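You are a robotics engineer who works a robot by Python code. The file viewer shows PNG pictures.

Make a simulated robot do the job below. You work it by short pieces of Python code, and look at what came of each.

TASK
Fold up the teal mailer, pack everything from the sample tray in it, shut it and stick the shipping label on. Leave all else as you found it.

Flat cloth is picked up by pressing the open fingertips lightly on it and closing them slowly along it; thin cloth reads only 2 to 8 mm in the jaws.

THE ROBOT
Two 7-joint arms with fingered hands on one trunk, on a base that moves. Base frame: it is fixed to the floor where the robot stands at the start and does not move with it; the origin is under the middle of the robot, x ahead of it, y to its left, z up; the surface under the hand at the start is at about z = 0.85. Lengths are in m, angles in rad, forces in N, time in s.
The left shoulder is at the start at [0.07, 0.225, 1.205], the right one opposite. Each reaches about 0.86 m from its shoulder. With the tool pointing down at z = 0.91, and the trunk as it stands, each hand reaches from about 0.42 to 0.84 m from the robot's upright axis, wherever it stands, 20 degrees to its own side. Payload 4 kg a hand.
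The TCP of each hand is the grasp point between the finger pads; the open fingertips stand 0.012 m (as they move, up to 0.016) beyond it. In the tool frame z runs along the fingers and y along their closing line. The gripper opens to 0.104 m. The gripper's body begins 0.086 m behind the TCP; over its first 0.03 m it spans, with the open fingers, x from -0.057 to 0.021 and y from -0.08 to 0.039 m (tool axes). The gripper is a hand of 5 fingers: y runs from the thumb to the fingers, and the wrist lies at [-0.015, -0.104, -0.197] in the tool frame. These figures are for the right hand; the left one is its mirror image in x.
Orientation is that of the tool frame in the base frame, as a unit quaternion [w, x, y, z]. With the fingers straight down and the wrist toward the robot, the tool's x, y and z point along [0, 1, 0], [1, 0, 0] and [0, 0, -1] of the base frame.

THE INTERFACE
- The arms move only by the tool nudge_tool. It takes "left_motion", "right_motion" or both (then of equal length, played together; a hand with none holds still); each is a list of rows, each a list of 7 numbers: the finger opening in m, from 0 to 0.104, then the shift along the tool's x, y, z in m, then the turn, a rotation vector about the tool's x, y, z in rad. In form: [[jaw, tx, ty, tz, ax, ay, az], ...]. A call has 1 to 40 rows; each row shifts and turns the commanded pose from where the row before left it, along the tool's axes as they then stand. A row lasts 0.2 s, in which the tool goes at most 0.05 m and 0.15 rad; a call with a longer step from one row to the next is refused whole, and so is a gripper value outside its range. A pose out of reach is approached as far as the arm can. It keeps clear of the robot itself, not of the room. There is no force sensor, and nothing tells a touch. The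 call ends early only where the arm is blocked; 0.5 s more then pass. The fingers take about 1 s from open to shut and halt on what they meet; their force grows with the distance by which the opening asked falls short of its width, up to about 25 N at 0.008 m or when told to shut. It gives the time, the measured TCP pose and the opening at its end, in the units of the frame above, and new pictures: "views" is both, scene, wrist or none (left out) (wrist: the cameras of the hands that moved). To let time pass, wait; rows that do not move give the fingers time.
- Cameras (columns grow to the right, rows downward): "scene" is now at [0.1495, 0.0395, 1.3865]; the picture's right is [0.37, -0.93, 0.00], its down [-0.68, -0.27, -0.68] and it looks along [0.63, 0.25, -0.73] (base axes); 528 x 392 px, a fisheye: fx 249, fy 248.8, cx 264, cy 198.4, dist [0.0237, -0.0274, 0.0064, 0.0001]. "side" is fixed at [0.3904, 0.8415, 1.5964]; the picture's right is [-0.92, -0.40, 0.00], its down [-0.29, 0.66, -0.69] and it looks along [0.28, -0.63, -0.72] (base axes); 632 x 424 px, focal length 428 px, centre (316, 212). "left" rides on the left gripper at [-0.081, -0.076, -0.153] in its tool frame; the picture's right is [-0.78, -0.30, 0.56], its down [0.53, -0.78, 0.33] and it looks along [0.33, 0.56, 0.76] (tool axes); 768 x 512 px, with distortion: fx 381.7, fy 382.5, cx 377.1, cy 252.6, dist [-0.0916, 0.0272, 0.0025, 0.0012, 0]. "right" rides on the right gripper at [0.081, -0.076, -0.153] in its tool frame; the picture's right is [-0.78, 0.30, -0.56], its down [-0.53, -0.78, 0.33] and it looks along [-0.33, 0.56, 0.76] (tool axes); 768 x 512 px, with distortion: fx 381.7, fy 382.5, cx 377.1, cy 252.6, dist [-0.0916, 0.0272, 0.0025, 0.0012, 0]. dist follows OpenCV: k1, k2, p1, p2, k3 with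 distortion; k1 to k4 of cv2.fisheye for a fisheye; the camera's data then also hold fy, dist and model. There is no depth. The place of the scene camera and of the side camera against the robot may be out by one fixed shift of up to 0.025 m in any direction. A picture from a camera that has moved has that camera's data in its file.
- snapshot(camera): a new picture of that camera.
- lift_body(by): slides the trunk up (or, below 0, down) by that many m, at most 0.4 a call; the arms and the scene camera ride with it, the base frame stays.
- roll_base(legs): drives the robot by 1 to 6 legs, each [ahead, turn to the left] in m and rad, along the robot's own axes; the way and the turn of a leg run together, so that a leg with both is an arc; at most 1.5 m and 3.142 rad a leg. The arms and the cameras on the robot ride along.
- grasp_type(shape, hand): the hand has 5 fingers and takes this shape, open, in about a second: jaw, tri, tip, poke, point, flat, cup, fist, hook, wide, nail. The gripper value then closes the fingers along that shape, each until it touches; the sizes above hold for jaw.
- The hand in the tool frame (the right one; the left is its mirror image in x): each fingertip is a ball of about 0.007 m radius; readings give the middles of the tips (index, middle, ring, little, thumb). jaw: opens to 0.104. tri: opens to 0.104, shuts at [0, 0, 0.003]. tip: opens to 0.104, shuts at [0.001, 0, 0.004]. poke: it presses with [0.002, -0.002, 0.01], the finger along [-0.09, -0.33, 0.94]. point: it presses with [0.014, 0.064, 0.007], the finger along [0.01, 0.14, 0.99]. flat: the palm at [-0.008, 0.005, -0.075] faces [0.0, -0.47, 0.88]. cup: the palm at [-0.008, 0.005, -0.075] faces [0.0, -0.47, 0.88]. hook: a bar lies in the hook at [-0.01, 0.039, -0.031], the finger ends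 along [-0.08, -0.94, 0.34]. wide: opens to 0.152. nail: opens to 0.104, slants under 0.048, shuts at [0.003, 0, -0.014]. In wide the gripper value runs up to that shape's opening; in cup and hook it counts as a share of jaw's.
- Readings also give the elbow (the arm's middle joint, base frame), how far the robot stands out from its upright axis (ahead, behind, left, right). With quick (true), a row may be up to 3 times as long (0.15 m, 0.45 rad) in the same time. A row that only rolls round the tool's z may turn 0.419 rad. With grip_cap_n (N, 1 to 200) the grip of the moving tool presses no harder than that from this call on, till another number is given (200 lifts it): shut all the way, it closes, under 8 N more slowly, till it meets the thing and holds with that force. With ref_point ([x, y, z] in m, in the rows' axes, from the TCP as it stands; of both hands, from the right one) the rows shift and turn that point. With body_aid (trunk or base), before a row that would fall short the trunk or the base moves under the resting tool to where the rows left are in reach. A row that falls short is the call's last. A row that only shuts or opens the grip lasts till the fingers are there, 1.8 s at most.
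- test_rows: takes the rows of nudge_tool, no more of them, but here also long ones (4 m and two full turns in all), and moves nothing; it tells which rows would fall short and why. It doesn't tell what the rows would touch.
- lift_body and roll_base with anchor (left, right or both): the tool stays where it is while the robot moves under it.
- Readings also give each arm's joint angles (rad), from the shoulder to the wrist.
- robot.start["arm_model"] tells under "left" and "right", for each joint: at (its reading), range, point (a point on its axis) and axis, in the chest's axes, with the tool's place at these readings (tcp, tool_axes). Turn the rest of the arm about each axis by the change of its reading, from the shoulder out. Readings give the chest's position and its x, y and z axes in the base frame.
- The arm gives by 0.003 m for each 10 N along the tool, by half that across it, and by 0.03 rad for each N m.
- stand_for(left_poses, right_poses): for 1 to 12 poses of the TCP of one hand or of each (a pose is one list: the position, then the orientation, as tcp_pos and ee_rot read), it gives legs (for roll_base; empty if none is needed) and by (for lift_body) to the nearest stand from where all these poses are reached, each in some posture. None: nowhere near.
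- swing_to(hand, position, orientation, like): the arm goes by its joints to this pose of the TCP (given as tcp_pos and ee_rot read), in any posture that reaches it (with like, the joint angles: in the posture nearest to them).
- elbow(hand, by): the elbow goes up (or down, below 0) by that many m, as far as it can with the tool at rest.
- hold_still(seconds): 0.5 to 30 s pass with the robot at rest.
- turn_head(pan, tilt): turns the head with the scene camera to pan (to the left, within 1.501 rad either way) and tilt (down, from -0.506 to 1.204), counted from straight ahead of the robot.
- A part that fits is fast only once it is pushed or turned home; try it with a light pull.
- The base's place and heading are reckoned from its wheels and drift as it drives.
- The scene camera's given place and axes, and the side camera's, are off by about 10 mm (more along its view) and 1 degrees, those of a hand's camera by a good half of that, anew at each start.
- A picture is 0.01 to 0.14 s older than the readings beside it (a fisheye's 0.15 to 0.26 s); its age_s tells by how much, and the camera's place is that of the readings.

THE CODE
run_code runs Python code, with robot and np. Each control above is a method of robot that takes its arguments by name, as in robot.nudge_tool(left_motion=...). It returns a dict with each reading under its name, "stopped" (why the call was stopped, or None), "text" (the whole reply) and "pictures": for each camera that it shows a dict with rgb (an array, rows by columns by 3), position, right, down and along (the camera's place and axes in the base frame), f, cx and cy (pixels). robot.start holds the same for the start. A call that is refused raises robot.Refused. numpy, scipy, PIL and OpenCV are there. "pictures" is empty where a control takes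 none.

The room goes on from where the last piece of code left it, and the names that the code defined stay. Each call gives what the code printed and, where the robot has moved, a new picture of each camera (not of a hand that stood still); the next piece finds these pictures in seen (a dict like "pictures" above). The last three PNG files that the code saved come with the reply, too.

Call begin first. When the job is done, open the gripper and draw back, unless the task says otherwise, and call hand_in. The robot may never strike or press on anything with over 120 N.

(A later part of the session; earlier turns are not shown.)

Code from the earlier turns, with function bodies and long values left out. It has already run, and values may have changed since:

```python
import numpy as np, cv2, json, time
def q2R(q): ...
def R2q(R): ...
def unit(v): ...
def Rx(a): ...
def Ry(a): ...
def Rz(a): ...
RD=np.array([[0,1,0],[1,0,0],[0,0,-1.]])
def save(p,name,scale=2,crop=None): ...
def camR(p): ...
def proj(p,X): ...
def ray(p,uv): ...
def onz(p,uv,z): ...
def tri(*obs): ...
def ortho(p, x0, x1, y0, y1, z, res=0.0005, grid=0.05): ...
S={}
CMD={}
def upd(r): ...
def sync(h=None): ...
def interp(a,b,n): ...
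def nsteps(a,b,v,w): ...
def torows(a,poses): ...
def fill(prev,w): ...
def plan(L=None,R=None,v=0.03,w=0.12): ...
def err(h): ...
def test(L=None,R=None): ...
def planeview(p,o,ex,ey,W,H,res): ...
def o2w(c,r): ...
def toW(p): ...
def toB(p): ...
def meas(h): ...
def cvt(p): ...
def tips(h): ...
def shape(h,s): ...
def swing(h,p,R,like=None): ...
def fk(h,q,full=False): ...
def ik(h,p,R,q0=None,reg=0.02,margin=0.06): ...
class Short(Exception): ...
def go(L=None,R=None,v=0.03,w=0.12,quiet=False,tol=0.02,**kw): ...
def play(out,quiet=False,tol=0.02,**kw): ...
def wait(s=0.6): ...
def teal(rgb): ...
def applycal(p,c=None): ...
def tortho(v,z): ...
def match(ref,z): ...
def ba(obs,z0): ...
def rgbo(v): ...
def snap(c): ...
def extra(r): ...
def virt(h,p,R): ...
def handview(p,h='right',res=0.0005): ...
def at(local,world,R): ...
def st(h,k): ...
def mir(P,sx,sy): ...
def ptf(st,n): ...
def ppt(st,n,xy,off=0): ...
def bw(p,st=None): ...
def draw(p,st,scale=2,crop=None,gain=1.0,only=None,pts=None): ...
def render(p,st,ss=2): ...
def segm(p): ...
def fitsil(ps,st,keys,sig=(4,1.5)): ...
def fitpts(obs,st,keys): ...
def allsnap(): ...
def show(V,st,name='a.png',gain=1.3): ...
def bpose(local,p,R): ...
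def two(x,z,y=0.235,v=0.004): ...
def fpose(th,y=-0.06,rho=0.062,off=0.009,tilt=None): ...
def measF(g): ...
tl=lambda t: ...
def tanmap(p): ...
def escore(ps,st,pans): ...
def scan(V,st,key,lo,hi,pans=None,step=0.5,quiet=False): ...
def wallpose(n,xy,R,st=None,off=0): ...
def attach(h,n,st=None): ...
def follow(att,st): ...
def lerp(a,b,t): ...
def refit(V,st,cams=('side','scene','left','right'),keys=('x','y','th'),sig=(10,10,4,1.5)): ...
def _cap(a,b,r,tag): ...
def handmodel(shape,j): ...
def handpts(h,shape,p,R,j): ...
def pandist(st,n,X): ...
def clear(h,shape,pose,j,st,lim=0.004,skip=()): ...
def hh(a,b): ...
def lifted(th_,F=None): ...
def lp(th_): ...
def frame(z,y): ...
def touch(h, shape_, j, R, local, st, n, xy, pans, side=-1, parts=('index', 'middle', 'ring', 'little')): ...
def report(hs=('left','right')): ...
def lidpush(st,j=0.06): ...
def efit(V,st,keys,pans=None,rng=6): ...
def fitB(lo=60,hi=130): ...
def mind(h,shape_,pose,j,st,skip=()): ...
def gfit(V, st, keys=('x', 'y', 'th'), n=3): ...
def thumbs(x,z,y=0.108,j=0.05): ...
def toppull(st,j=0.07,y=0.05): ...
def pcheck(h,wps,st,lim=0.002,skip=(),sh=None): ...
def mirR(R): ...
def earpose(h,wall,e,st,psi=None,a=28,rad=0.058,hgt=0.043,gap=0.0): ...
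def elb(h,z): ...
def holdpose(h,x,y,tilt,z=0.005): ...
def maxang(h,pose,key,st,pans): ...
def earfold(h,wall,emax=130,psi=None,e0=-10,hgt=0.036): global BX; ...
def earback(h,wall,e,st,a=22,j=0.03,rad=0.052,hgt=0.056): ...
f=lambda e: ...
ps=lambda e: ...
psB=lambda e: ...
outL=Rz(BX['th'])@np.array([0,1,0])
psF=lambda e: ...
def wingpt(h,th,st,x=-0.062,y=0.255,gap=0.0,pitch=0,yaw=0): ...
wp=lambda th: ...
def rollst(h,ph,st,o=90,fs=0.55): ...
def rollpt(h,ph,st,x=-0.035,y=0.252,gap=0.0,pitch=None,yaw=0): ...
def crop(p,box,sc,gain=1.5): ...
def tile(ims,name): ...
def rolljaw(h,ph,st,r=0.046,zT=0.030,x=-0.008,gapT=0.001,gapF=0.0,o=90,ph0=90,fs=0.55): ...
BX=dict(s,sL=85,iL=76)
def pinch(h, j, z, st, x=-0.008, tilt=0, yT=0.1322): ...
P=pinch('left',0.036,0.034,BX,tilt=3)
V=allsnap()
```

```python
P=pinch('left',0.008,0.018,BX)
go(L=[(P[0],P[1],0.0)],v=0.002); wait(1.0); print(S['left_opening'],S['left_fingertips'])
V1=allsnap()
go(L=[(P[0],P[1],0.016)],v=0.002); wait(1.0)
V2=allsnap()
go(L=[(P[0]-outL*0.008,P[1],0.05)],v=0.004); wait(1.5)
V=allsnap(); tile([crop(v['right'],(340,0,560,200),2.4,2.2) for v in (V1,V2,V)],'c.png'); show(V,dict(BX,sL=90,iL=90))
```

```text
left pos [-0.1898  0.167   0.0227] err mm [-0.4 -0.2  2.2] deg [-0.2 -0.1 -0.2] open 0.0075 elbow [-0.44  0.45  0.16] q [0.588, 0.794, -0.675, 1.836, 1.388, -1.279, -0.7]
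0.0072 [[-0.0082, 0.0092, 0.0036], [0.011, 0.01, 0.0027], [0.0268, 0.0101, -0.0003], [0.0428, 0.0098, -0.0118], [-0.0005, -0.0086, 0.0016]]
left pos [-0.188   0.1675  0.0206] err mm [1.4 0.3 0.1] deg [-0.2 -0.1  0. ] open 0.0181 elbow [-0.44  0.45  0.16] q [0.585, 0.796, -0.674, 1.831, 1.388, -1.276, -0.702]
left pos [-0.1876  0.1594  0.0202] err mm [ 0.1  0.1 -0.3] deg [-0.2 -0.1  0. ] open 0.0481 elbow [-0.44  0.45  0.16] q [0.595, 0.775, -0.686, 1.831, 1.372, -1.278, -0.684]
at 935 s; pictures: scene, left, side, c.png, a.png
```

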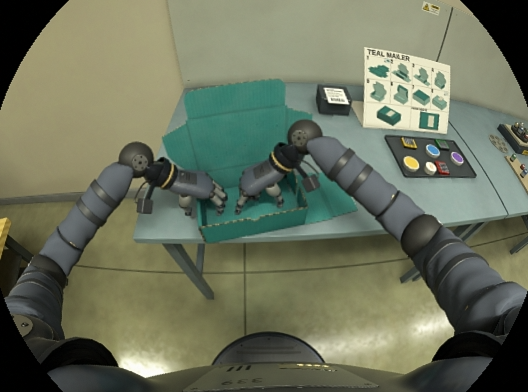

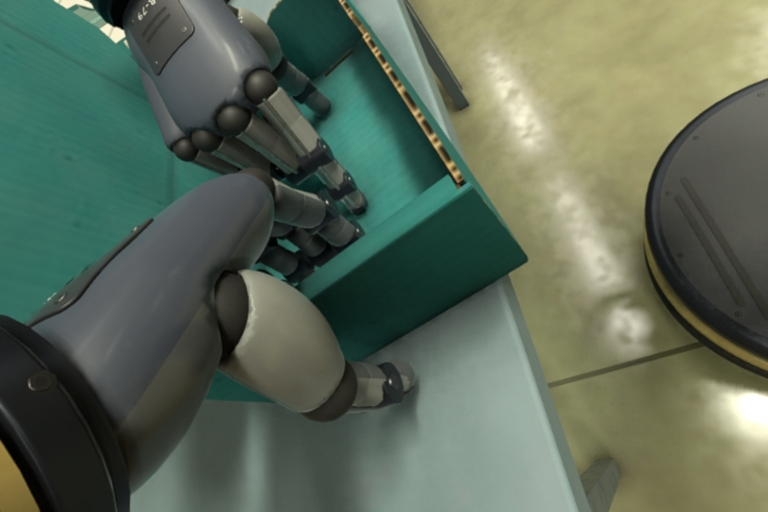

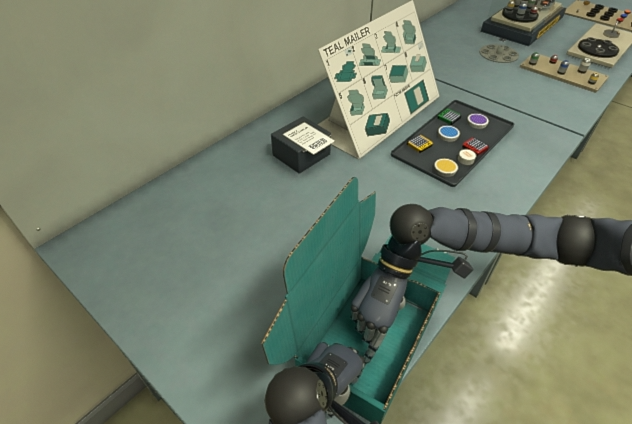

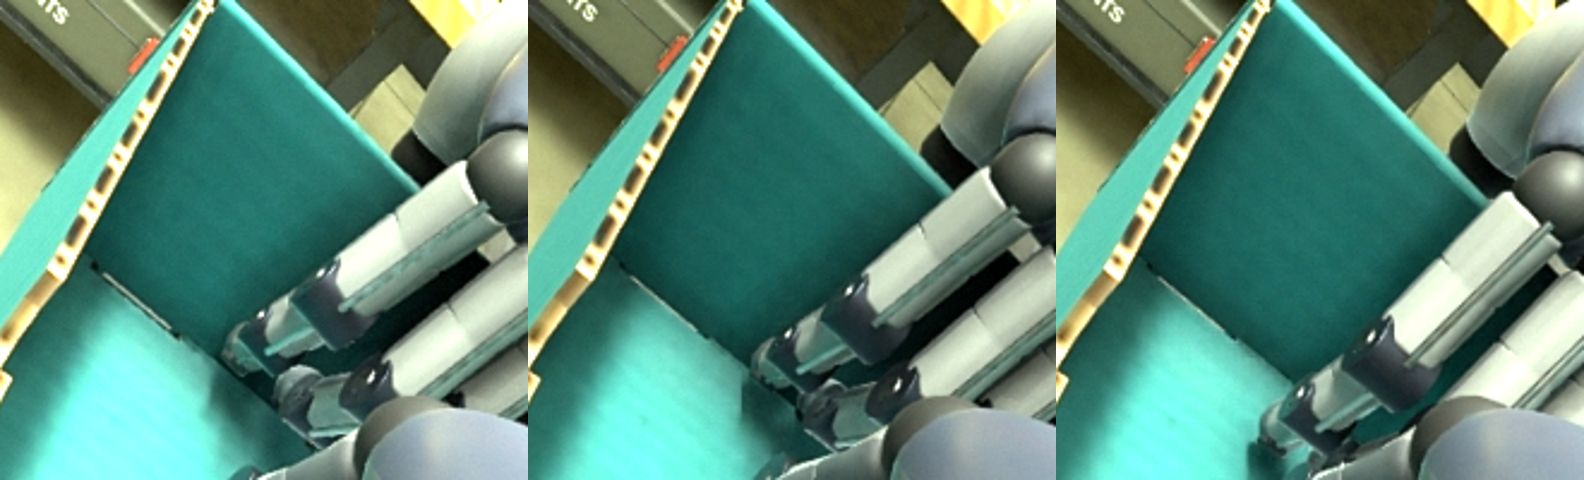

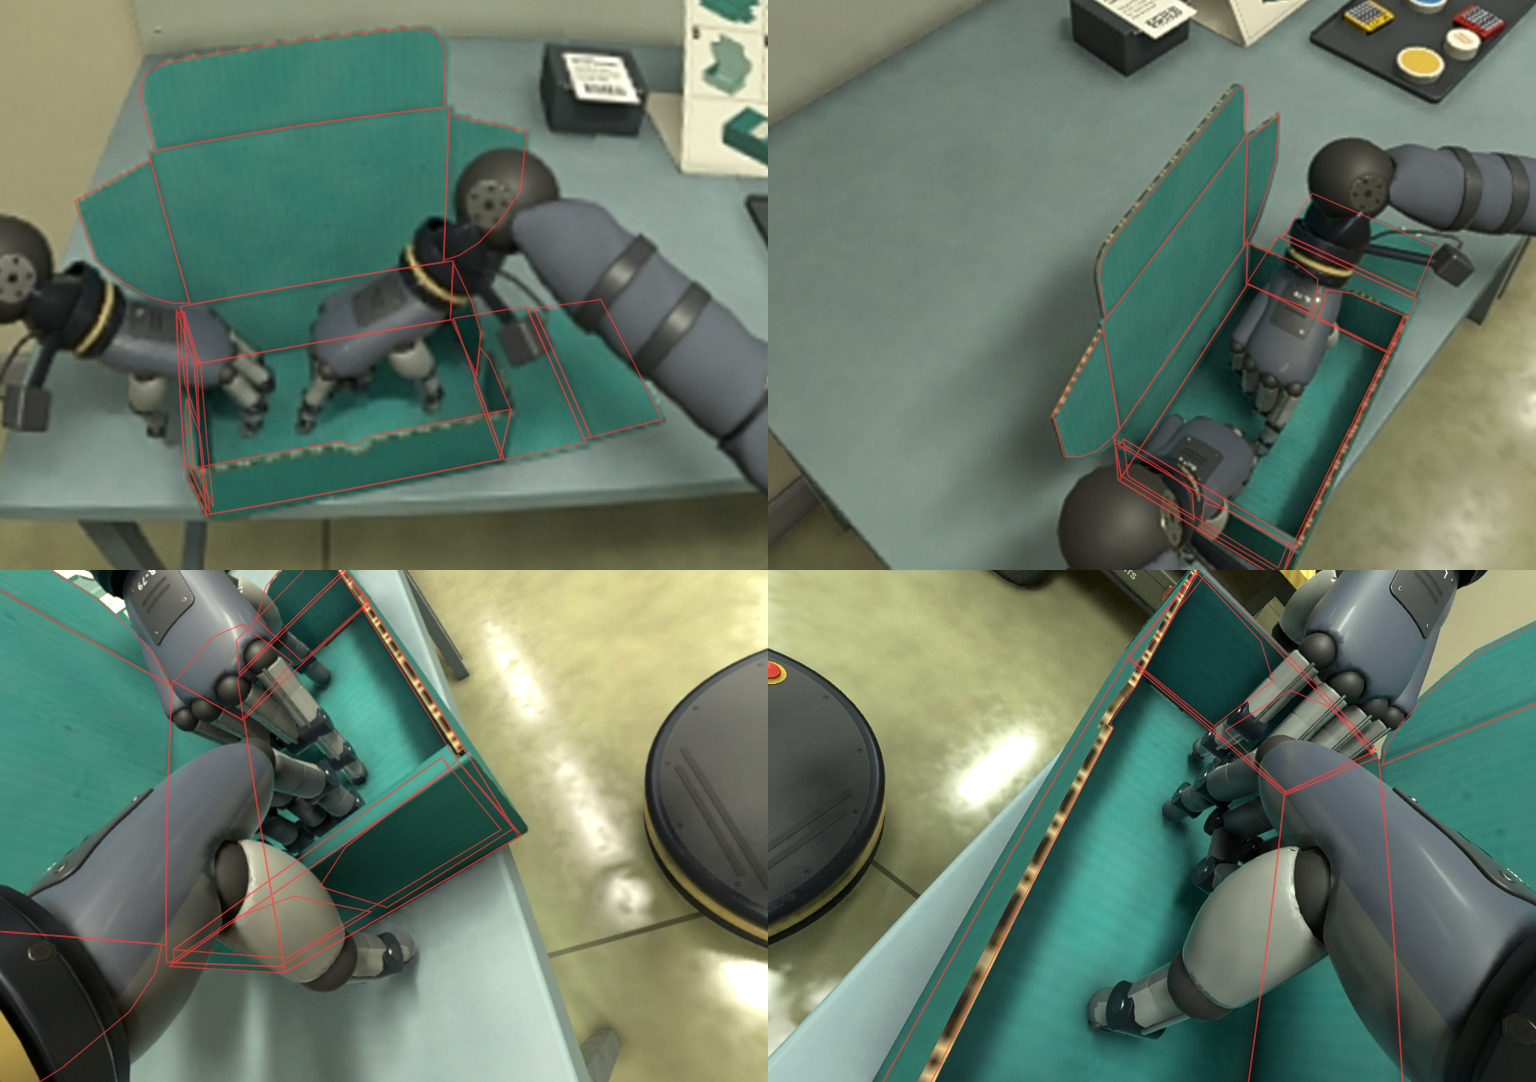

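```python
BX.update(oL=90,sL=90,iL=90,eFL=90,eBL=90)
p=CMD['right'][0]
path=[(p+[0,0,0.03],None),(p+[-0.01,0,0.11],None),(p+[-0.08,-0.22,0.14],None)]
print(pcheck('right',path,BX,skip=('base',)))
go(R=path[:1],v=0.01,quiet=True); go(R=path[1:],quiet=True)
V=allsnap(); BX=gfit(V,BX,['x','y','th','B']); print(BX)
P=pinch('left',0.0085,0.035,BX)
go(L=[(P[0]+[0,0,0.0],P[1],0.03)],v=0.008,quiet=True); go(L=[(P[0],P[1],0.0)],grip_cap_n=12); wait(0.5)
T=dict(BX,x=-0.158,y=-0.02,th=-10.5)
sts=[{k:BX[k]+(T[k]-BX[k])*f for k in BX} for f in np.linspace(0.1,1,10)]
q=np.array(S['left_joint angles'])
for s_ in sts[::3]:
    Pp=pinch('left',0.0085,0.035,s_); r=ik('left',Pp[0],Pp[1],q); q=r[0]; print(np.round(q,2),r[1])
go(L=[pinch('left',0.0085,0.035,s_)[:2] for s_ in sts],v=0.008,w=0.04); wait()
V=allsnap(); BX=gfit(V,T,['x','y','th','B']); print(BX); show(V,BX)
```

```text
{}
{'x': -0.157, 'y': 0.0508, 'th': 12.0398, 'F': 89.5, 'eFL': 90, 'eFR': 90.5, 'B': 86.4081, 'lid': 0.5, 'eBR': 87.5, 'eBL': 90, 'oL': 90, 'sL': 90, 'iL': 90}
left pos [-0.188   0.1669  0.0384] err mm [1.9 0.5 0.9] deg [-0.1  0.1 -0.2] open 0.0049 elbow [-0.44  0.46  0.17] q [0.611, 0.801, -0.665, 1.855, 1.4, -1.304, -0.674]
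[ 0.63  0.78 -0.68  1.84  1.41 -1.32 -0.7 ] 8.932858424939066e-07
[ 0.7   0.69 -0.72  1.74  1.43 -1.38 -0.81] 4.039624690658206e-06
[ 0.78  0.61 -0.76  1.63  1.45 -1.44 -0.92] 4.335404486281996e-06
[ 0.84  0.51 -0.8   1.5   1.47 -1.5  -1.04] 4.824633513679719e-06
left pos [-0.1441  0.1002  0.0368] err mm [-0.1  0.8 -0.7] deg [ 0.  -0.1 -0.1] open 0.0021 elbow [-0.36  0.37  0.17] q [0.846, 0.513, -0.801, 1.501, 1.471, -1.497, -1.038]
{'x': -0.1489, 'y': -0.0188, 'th': -3.8472, 'F': 89.5, 'eFL': 90, 'eFR': 90.5, 'B': 85.9685, 'lid': 0.5, 'eBR': 87.5, 'eBL': 90, 'oL': 90, 'sL': 90, 'iL': 90}
at 951 s; pictures: scene, right, left, side, a.png
```

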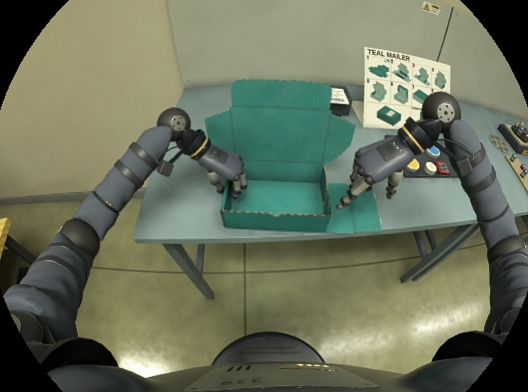

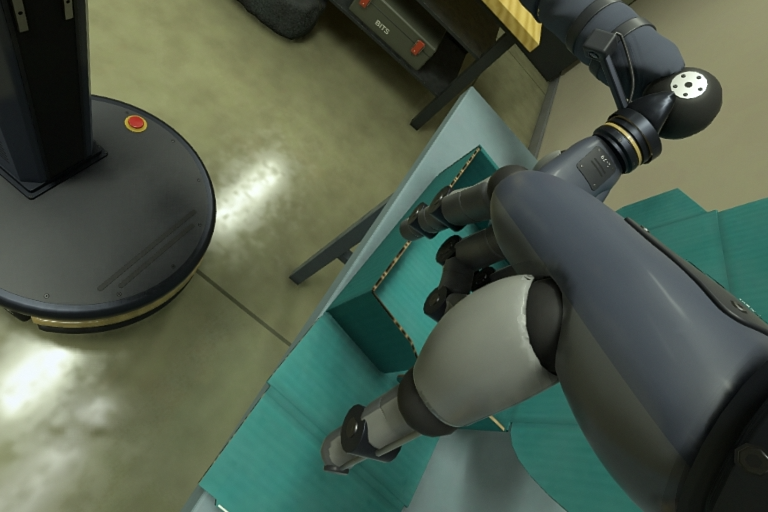

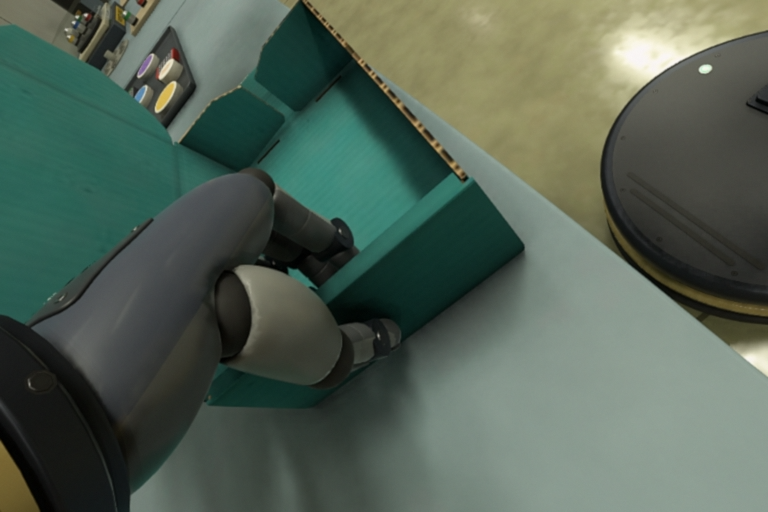

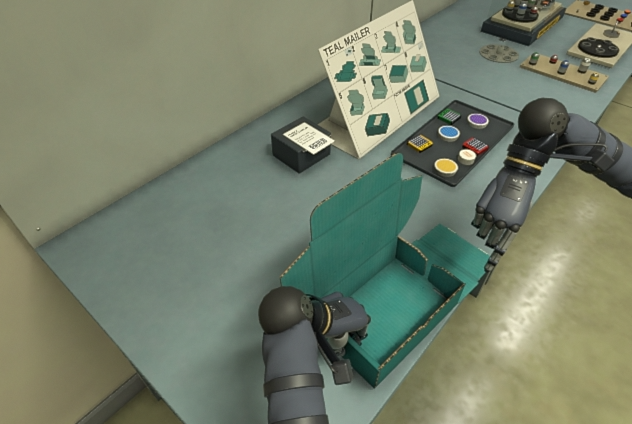

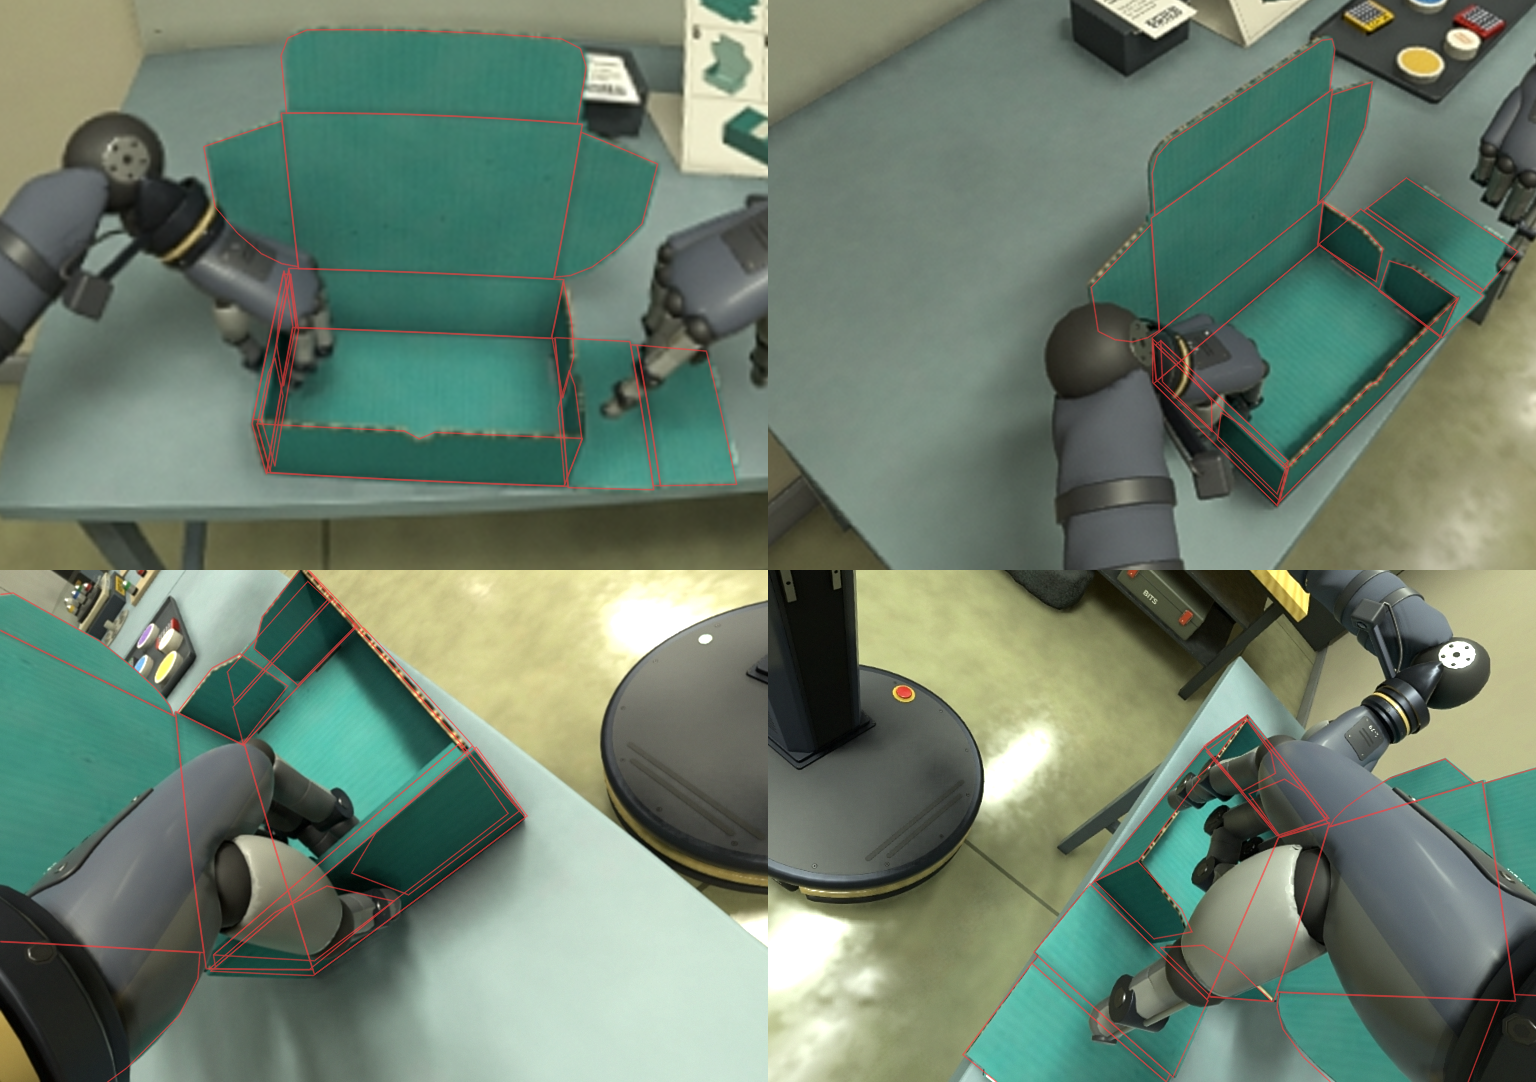

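```python
p,R,j=CMD['left']
go(L=[(p,Rz(-6.5)@R)],v=0.006,w=0.02); wait()
V=allsnap(); BX=gfit(V,dict(BX,x=-0.16,th=-9),['x','y','th','B']); print(BX, ppt(BX,'iR',(-0.074,-0.26)))
go(L=[(None,None,0.035)]); wait()
V=allsnap(); BX=gfit(V,BX,['x','y','th','B']); print(BX, ppt(BX,'iR',(-0.074,-0.26))); show(V,BX)
```

```text
left pos [-0.1438  0.0988  0.0376] err mm [ 0.2 -0.6  0.1] deg [0. 0. 0.] open 0.0033 elbow [-0.35  0.37  0.18] q [0.874, 0.487, -0.817, 1.447, 1.504, -1.553, -1.15]
{'x': -0.1613, 'y': -0.0179, 'th': -9.8331, 'F': 89.5, 'eFL': 90, 'eFR': 90.5, 'B': 85.8168, 'lid': 0.5, 'eBR': 87.5, 'eBL': 90, 'oL': 90, 'sL': 90, 'iL': 90} [-0.2786 -0.2614  0.003 ]
left pos [-0.144   0.0989  0.0378] err mm [ 0.1 -0.5  0.3] deg [0. 0. 0.] open 0.0324 elbow [-0.35  0.37  0.18] q [0.874, 0.487, -0.817, 1.447, 1.504, -1.553, -1.15]
{'x': -0.1614, 'y': -0.0178, 'th': -9.8714, 'F': 89.5, 'eFL': 90, 'eFR': 90.5, 'B': 86.047, 'lid': 0.5, 'eBR': 87.5, 'eBL': 90, 'oL': 90, 'sL': 90, 'iL': 90} [-0.2789 -0.2613  0.003 ]
at 960 s; pictures: scene, left, side, a.png
```

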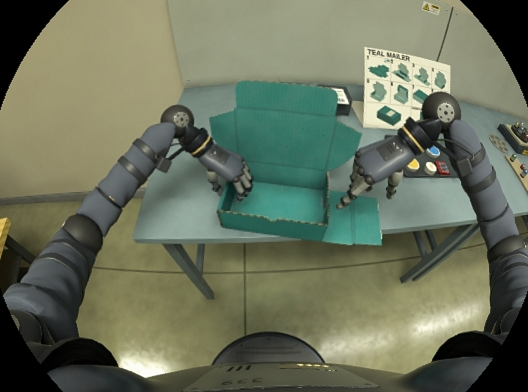

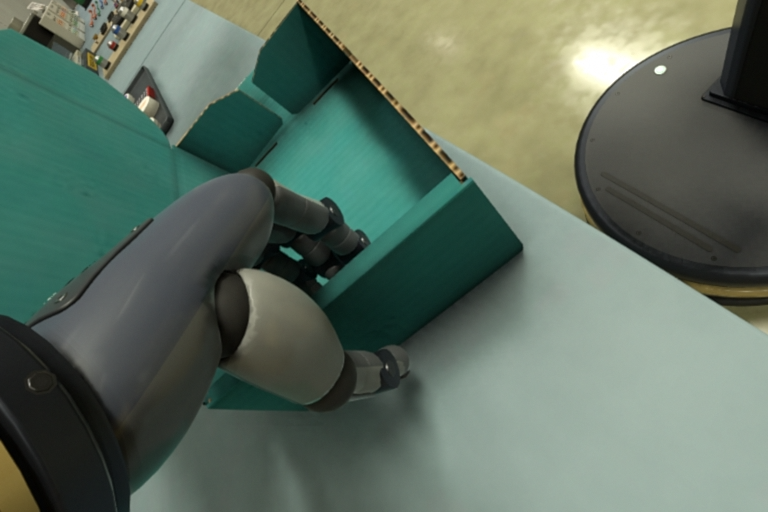

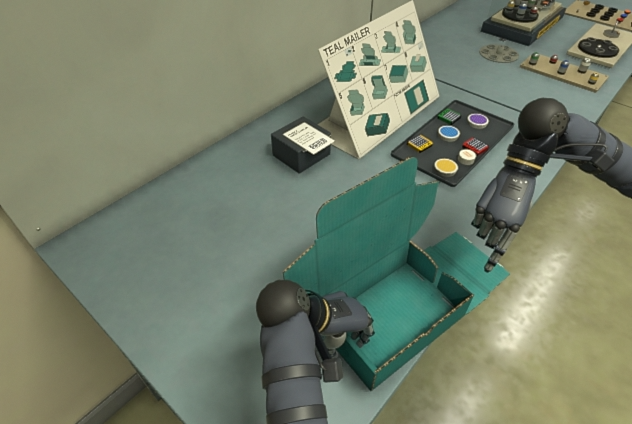

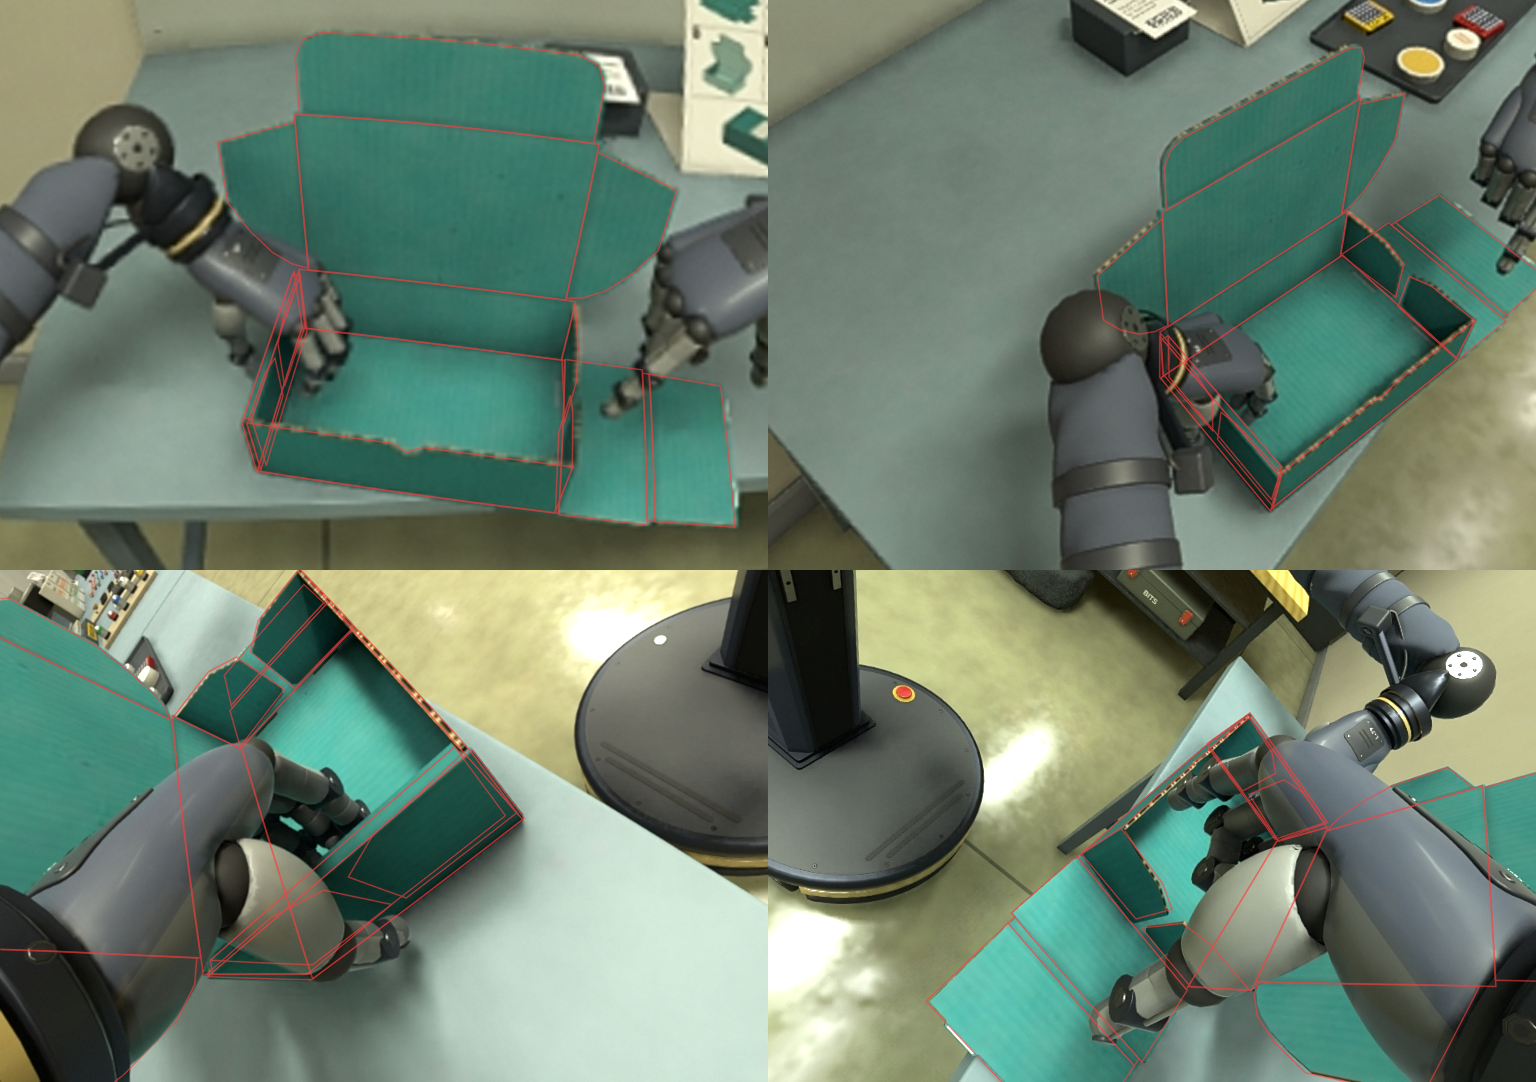

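```python
go(L=[(CMD['left'][0]+[0,0,0.085],None)],quiet=True)
go(L=[(CMD['left'][0]+[-0.005,0,0.02],None)],R=[(np.array([-0.33,-0.26,0.16]),None)],quiet=True)
shape('left','tip'); shape('right','point')
Ph=holdpose('left',-0.012,0.02,0,0.0042)
path=[(Ph[0]+[0,0,0.13],Ph[1],0.104),(Ph[0]+[0,0,0.02],Ph[1])]
w_=pcheck('left',path,BX,lim=0.005); print(w_); assert not w_
go(L=path,quiet=True,grip_cap_n=15); go(L=[Ph],v=0.008)
outR=Rz(BX['th'])@np.array([0,-1,0]); fw=Rz(BX['th'])@np.array([1,0,0])
W0,_=wingpt('right',0,BX,gap=0.011,yaw=12,x=-0.056)
path=[(W0[0]-fw*0.04+outR*0.04+[0,0,0.12],W0[1]),(W0[0]-fw*0.04+outR*0.02,W0[1])]
w_=pcheck('right',path+[W0],BX,lim=0.005); print(w_); assert not w_
q=np.array(S['right_joint angles'])
for P in path+[W0]+[wingpt('right',90,BX,x=-0.03)[0]]:
    r=ik('right',P[0],P[1],q); q=r[0]; print(P[0],np.round(q,2),r[1])
V=allsnap(); BX=gfit(V,BX,['x','y','th','B'])
for k,lo,hi in (('F',75,105),('eFR',70,110),('eBR',70,110)): scan(V,BX,k,lo,hi)
print(BX); show(V,BX)
```

```text
{}
left pos [-0.1704  0.0046  0.011 ] err mm [-0.6  0.7  4.3] deg [-0.1 -0.1  0.1] open 0.092 elbow [-0.35  0.33  0.15] q [0.829, 0.358, -0.923, 1.517, 1.344, -1.374, -0.881]
{}
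[-0.3632 -0.2719  0.0905] [-0.93  0.4   0.46  2.13  2.45 -0.73 -0.34] 2.614128881130869e-05
[-0.3597 -0.2522 -0.0295] [-0.72  0.28  0.3   1.75  2.4  -0.9  -0.58] 1.1454868920267877e-05
[-0.3169 -0.2394 -0.0295] [-0.61  0.3   0.23  1.74  2.36 -0.81 -0.53] 2.521219105963259e-06
[-0.2732 -0.1356  0.1228] [-0.46  0.79 -0.13  2.21  2.34 -0.24 -0.16] 3.073668626860661e-05
scan F 91.0 score 0.404 median 0.024
scan eFR 89.5 score 0.109 median 0.061
scan eBR 90.0 score 0.211 median 0.070
{'x': -0.1616, 'y': -0.0181, 'th': -9.6924, 'F': 91.0, 'eFL': 90, 'eFR': 89.5, 'B': 85.9814, 'lid': 0.5, 'eBR': 90.0, 'eBL': 90, 'oL': 90, 'sL': 90, 'iL': 90}
at 973 s; pictures: scene, right, left, side, a.png
```

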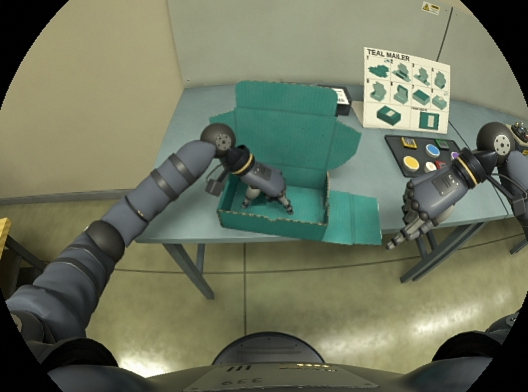

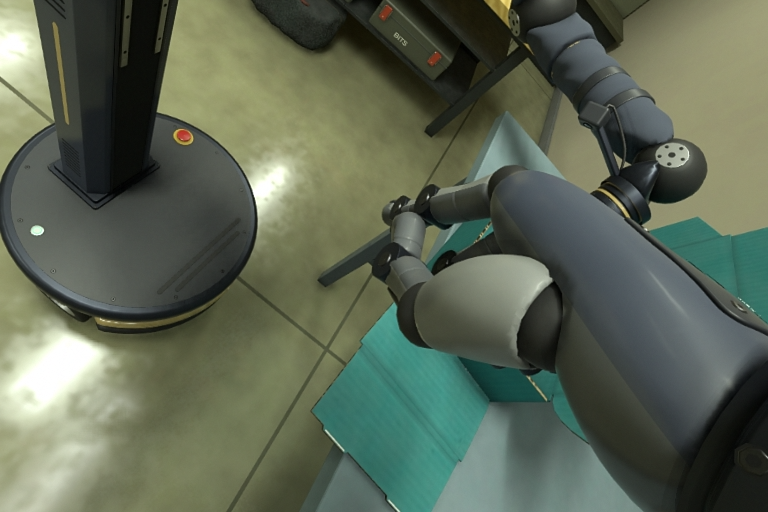

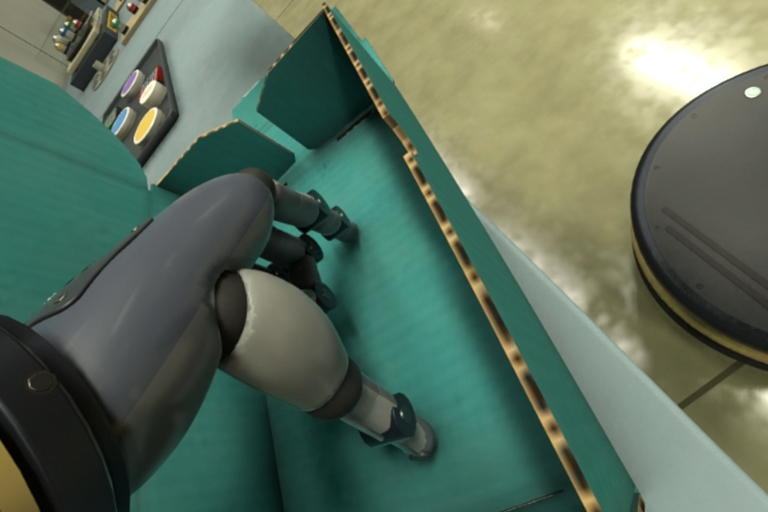

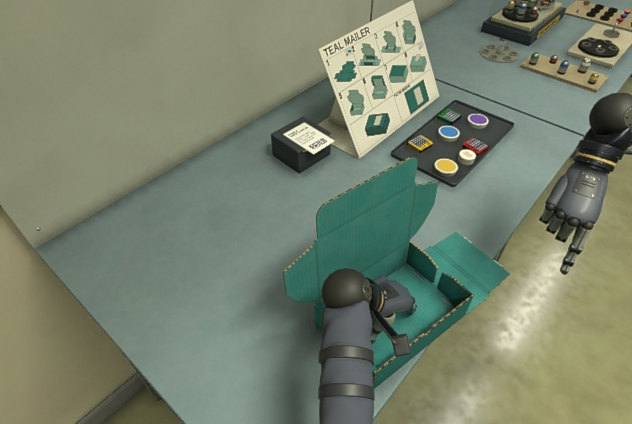

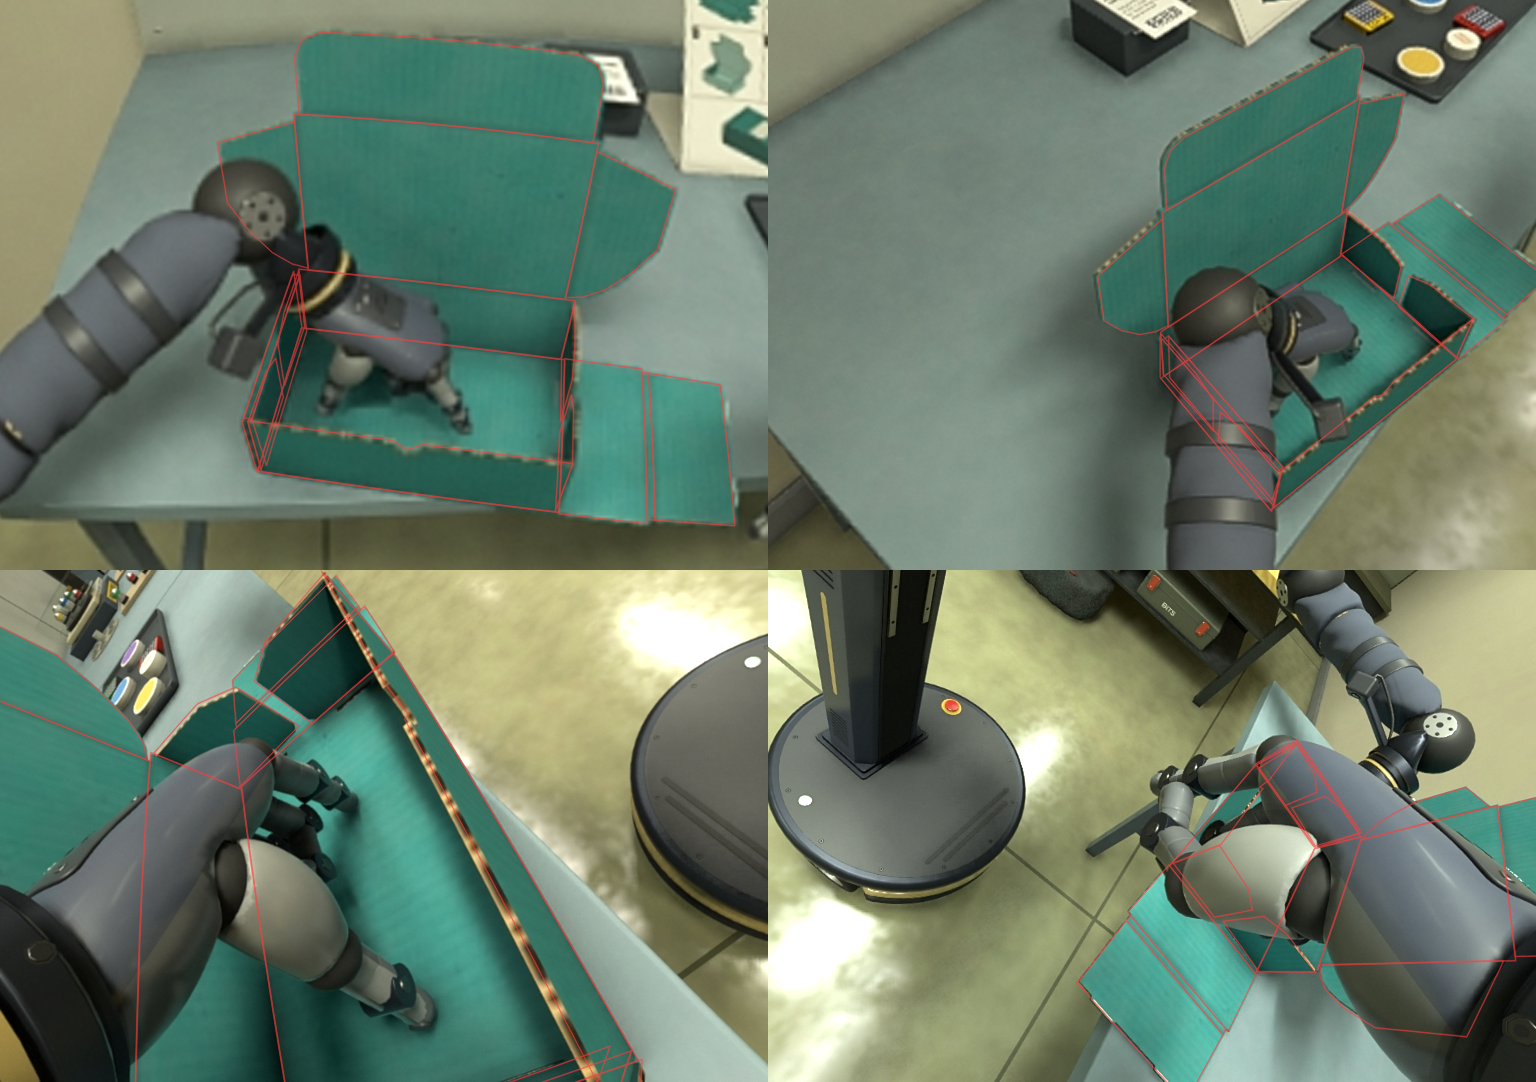

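```python
go(R=path); wait()
print(tips('right')[0])
go(R=[W0],v=0.012); wait(); print(tips('right')[0], ppt(BX,'iR',(-0.056,-0.255)))
wpR=lambda th:wingpt('right',th,BX,yaw=np.interp(th,[0,20,60],[12,12,0]),x=np.interp(th,[0,15,60],[-0.056,-0.056,-0.03]))[0]
go(R=[wpR(t) for t in (0,5,10,15,20,25)],v=0.008); wait()
V=allsnap(); s=gfit(V,dict(BX,oR=20,sR=5,iR=5),['x','y','th','oR']); print(s); show(V,s)
```

```text
right pos [-0.3603 -0.2517 -0.0273] err mm [-0.6  0.6  2.2] deg [-0.1 -0.3  0.2] open 0.0 elbow [-0.79 -0.3   0.1 ] q [-0.705, 0.223, 0.347, 1.758, 2.328, -0.944, -0.527]
[-0.305  -0.272  -0.0145]
right pos [-0.3172 -0.2392 -0.0281] err mm [-0.3  0.2  1.4] deg [-0.1 -0.3  0.2] open 0.0 elbow [-0.76 -0.3   0.08] q [-0.597, 0.237, 0.284, 1.737, 2.272, -0.866, -0.478]
[-0.2622 -0.2594 -0.0152] [-0.2597 -0.26    0.003 ]
right pos [-0.3091 -0.236   0.0403] err mm [ 0.7 -1.6  2.2] deg [ 0.1 -0.1  0. ] open 0.096 elbow [-0.77 -0.34  0.1 ] q [-0.672, 0.351, 0.286, 1.977, 2.25, -0.714, -0.29]
{'x': -0.1616, 'y': -0.0183, 'th': -9.5873, 'F': 91.0, 'eFL': 90, 'eFR': 89.5, 'B': 85.9814, 'lid': 0.5, 'eBR': 90.0, 'eBL': 90, 'oL': 90, 'sL': 90, 'iL': 90, 'oR': 18.4021, 'sR': 5, 'iR': 5}
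at 987 s; pictures: scene, right, left, side, a.png
```

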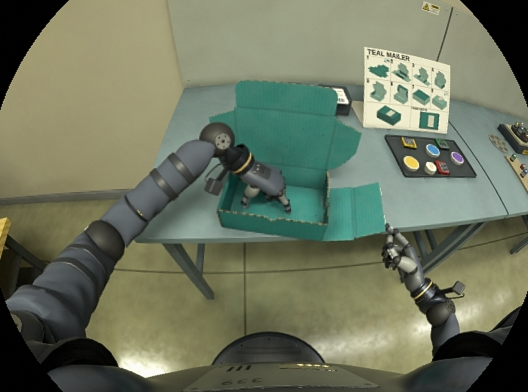

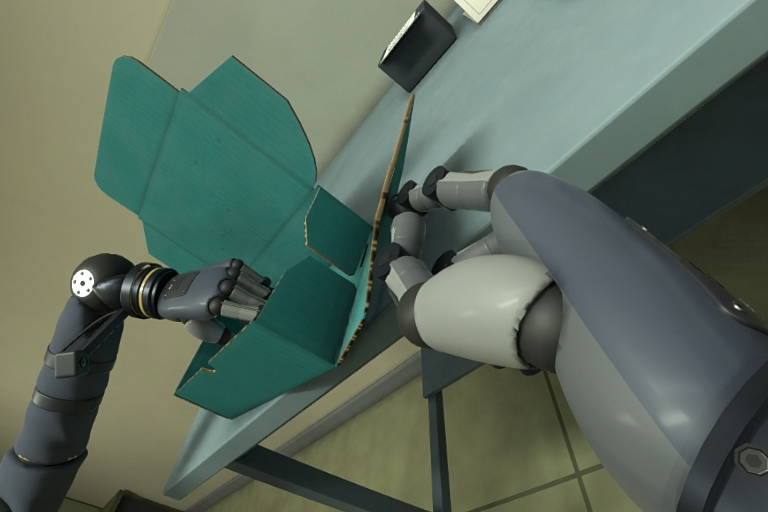

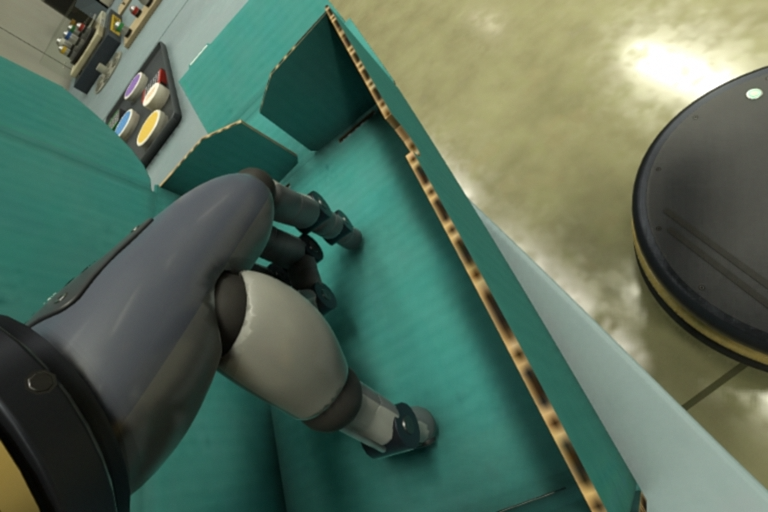

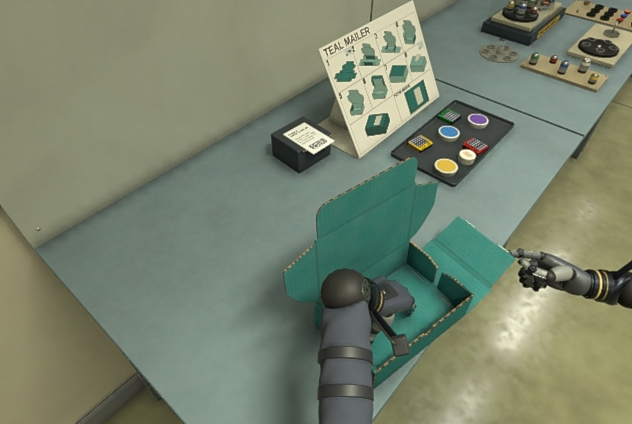

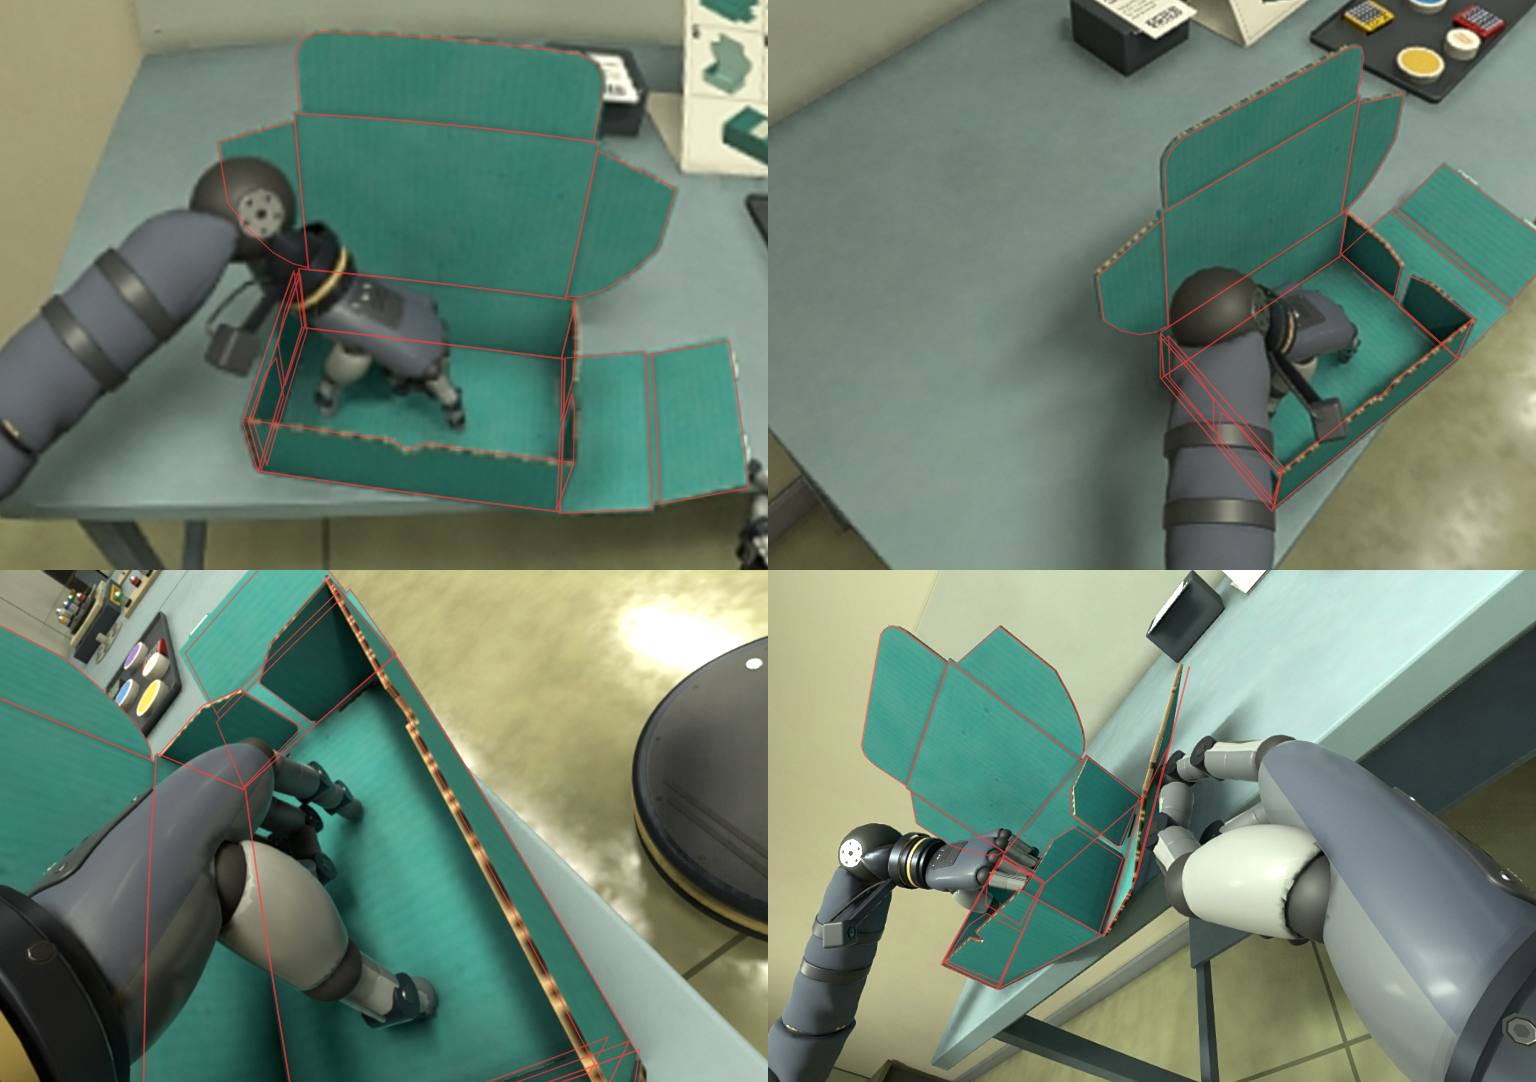

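```python
BX.update(x=s['x'],y=s['y'],th=s['th'])
go(R=[wpR(t) for t in (32,40,50,60,70,80,90)],v=0.012,quiet=True)
go(R=[rollpt('right',ph,BX,x=-0.03,pitch=0)[0] for ph in (10,20,30,40,50)],v=0.008); wait()
V=allsnap(); s=gfit(V,rollst('right',42,BX),['x','y','th','B','iR']); scan(V,s,'F',80,100); print(s); show(V,s,'b.png')
go(R=[rollpt('right',ph,BX,x=-0.03,pitch=0)[0] for ph in (30,10)]+[wingpt('right',t,BX,x=-0.03)[0] for t in (80,70,62)],v=0.014,quiet=True)
go(R=[(CMD['right'][0]+outR*0.04+[0,0,0.03],None)]); wait()
V=allsnap(); BX=gfit(V,dict(s,oR=66,sR=15,iR=8),['x','y','th','B','oR','iR']); print(BX); show(V,BX)
```

```text
right pos [-0.2647 -0.0952  0.1109] err mm [ 0.8 -1.8  2. ] deg [ 0.1 -0.4 -0.2] open 0.0001 elbow [-0.68 -0.41  0.1 ] q [-0.374, 0.639, -0.23, 2.194, 1.895, -0.248, 0.152]
scan F 90.0 score 0.484 median 0.048
{'x': -0.1608, 'y': -0.0176, 'th': -9.6291, 'F': 90.0, 'eFL': 90, 'eFR': 89.5, 'B': 86.2599, 'lid': 0.5, 'eBR': 90.0, 'eBL': 90, 'oL': 90, 'sL': 90, 'iL': 90, 'oR': 90, 'sR': 23.1, 'iR': 73.6612}
right pos [-0.2891 -0.2352  0.1339] err mm [0.7 0.7 1. ] deg [-0.1 -0.2  0.2] open 0.096 elbow [-0.73 -0.42  0.13] q [-0.616, 0.63, 0.335, 2.117, 2.258, -0.691, 0.014]
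{'x': -0.1614, 'y': -0.0182, 'th': -9.6342, 'F': 90.0, 'eFL': 90, 'eFR': 89.5, 'B': 86.0504, 'lid': 0.5, 'eBR': 90.0, 'eBL': 90, 'oL': 90, 'sL': 90, 'iL': 90, 'oR': 62.1293, 'sR': 15, 'iR': 5.6396}
at 1003 s; pictures: scene, right, side, b.png, a.png
```

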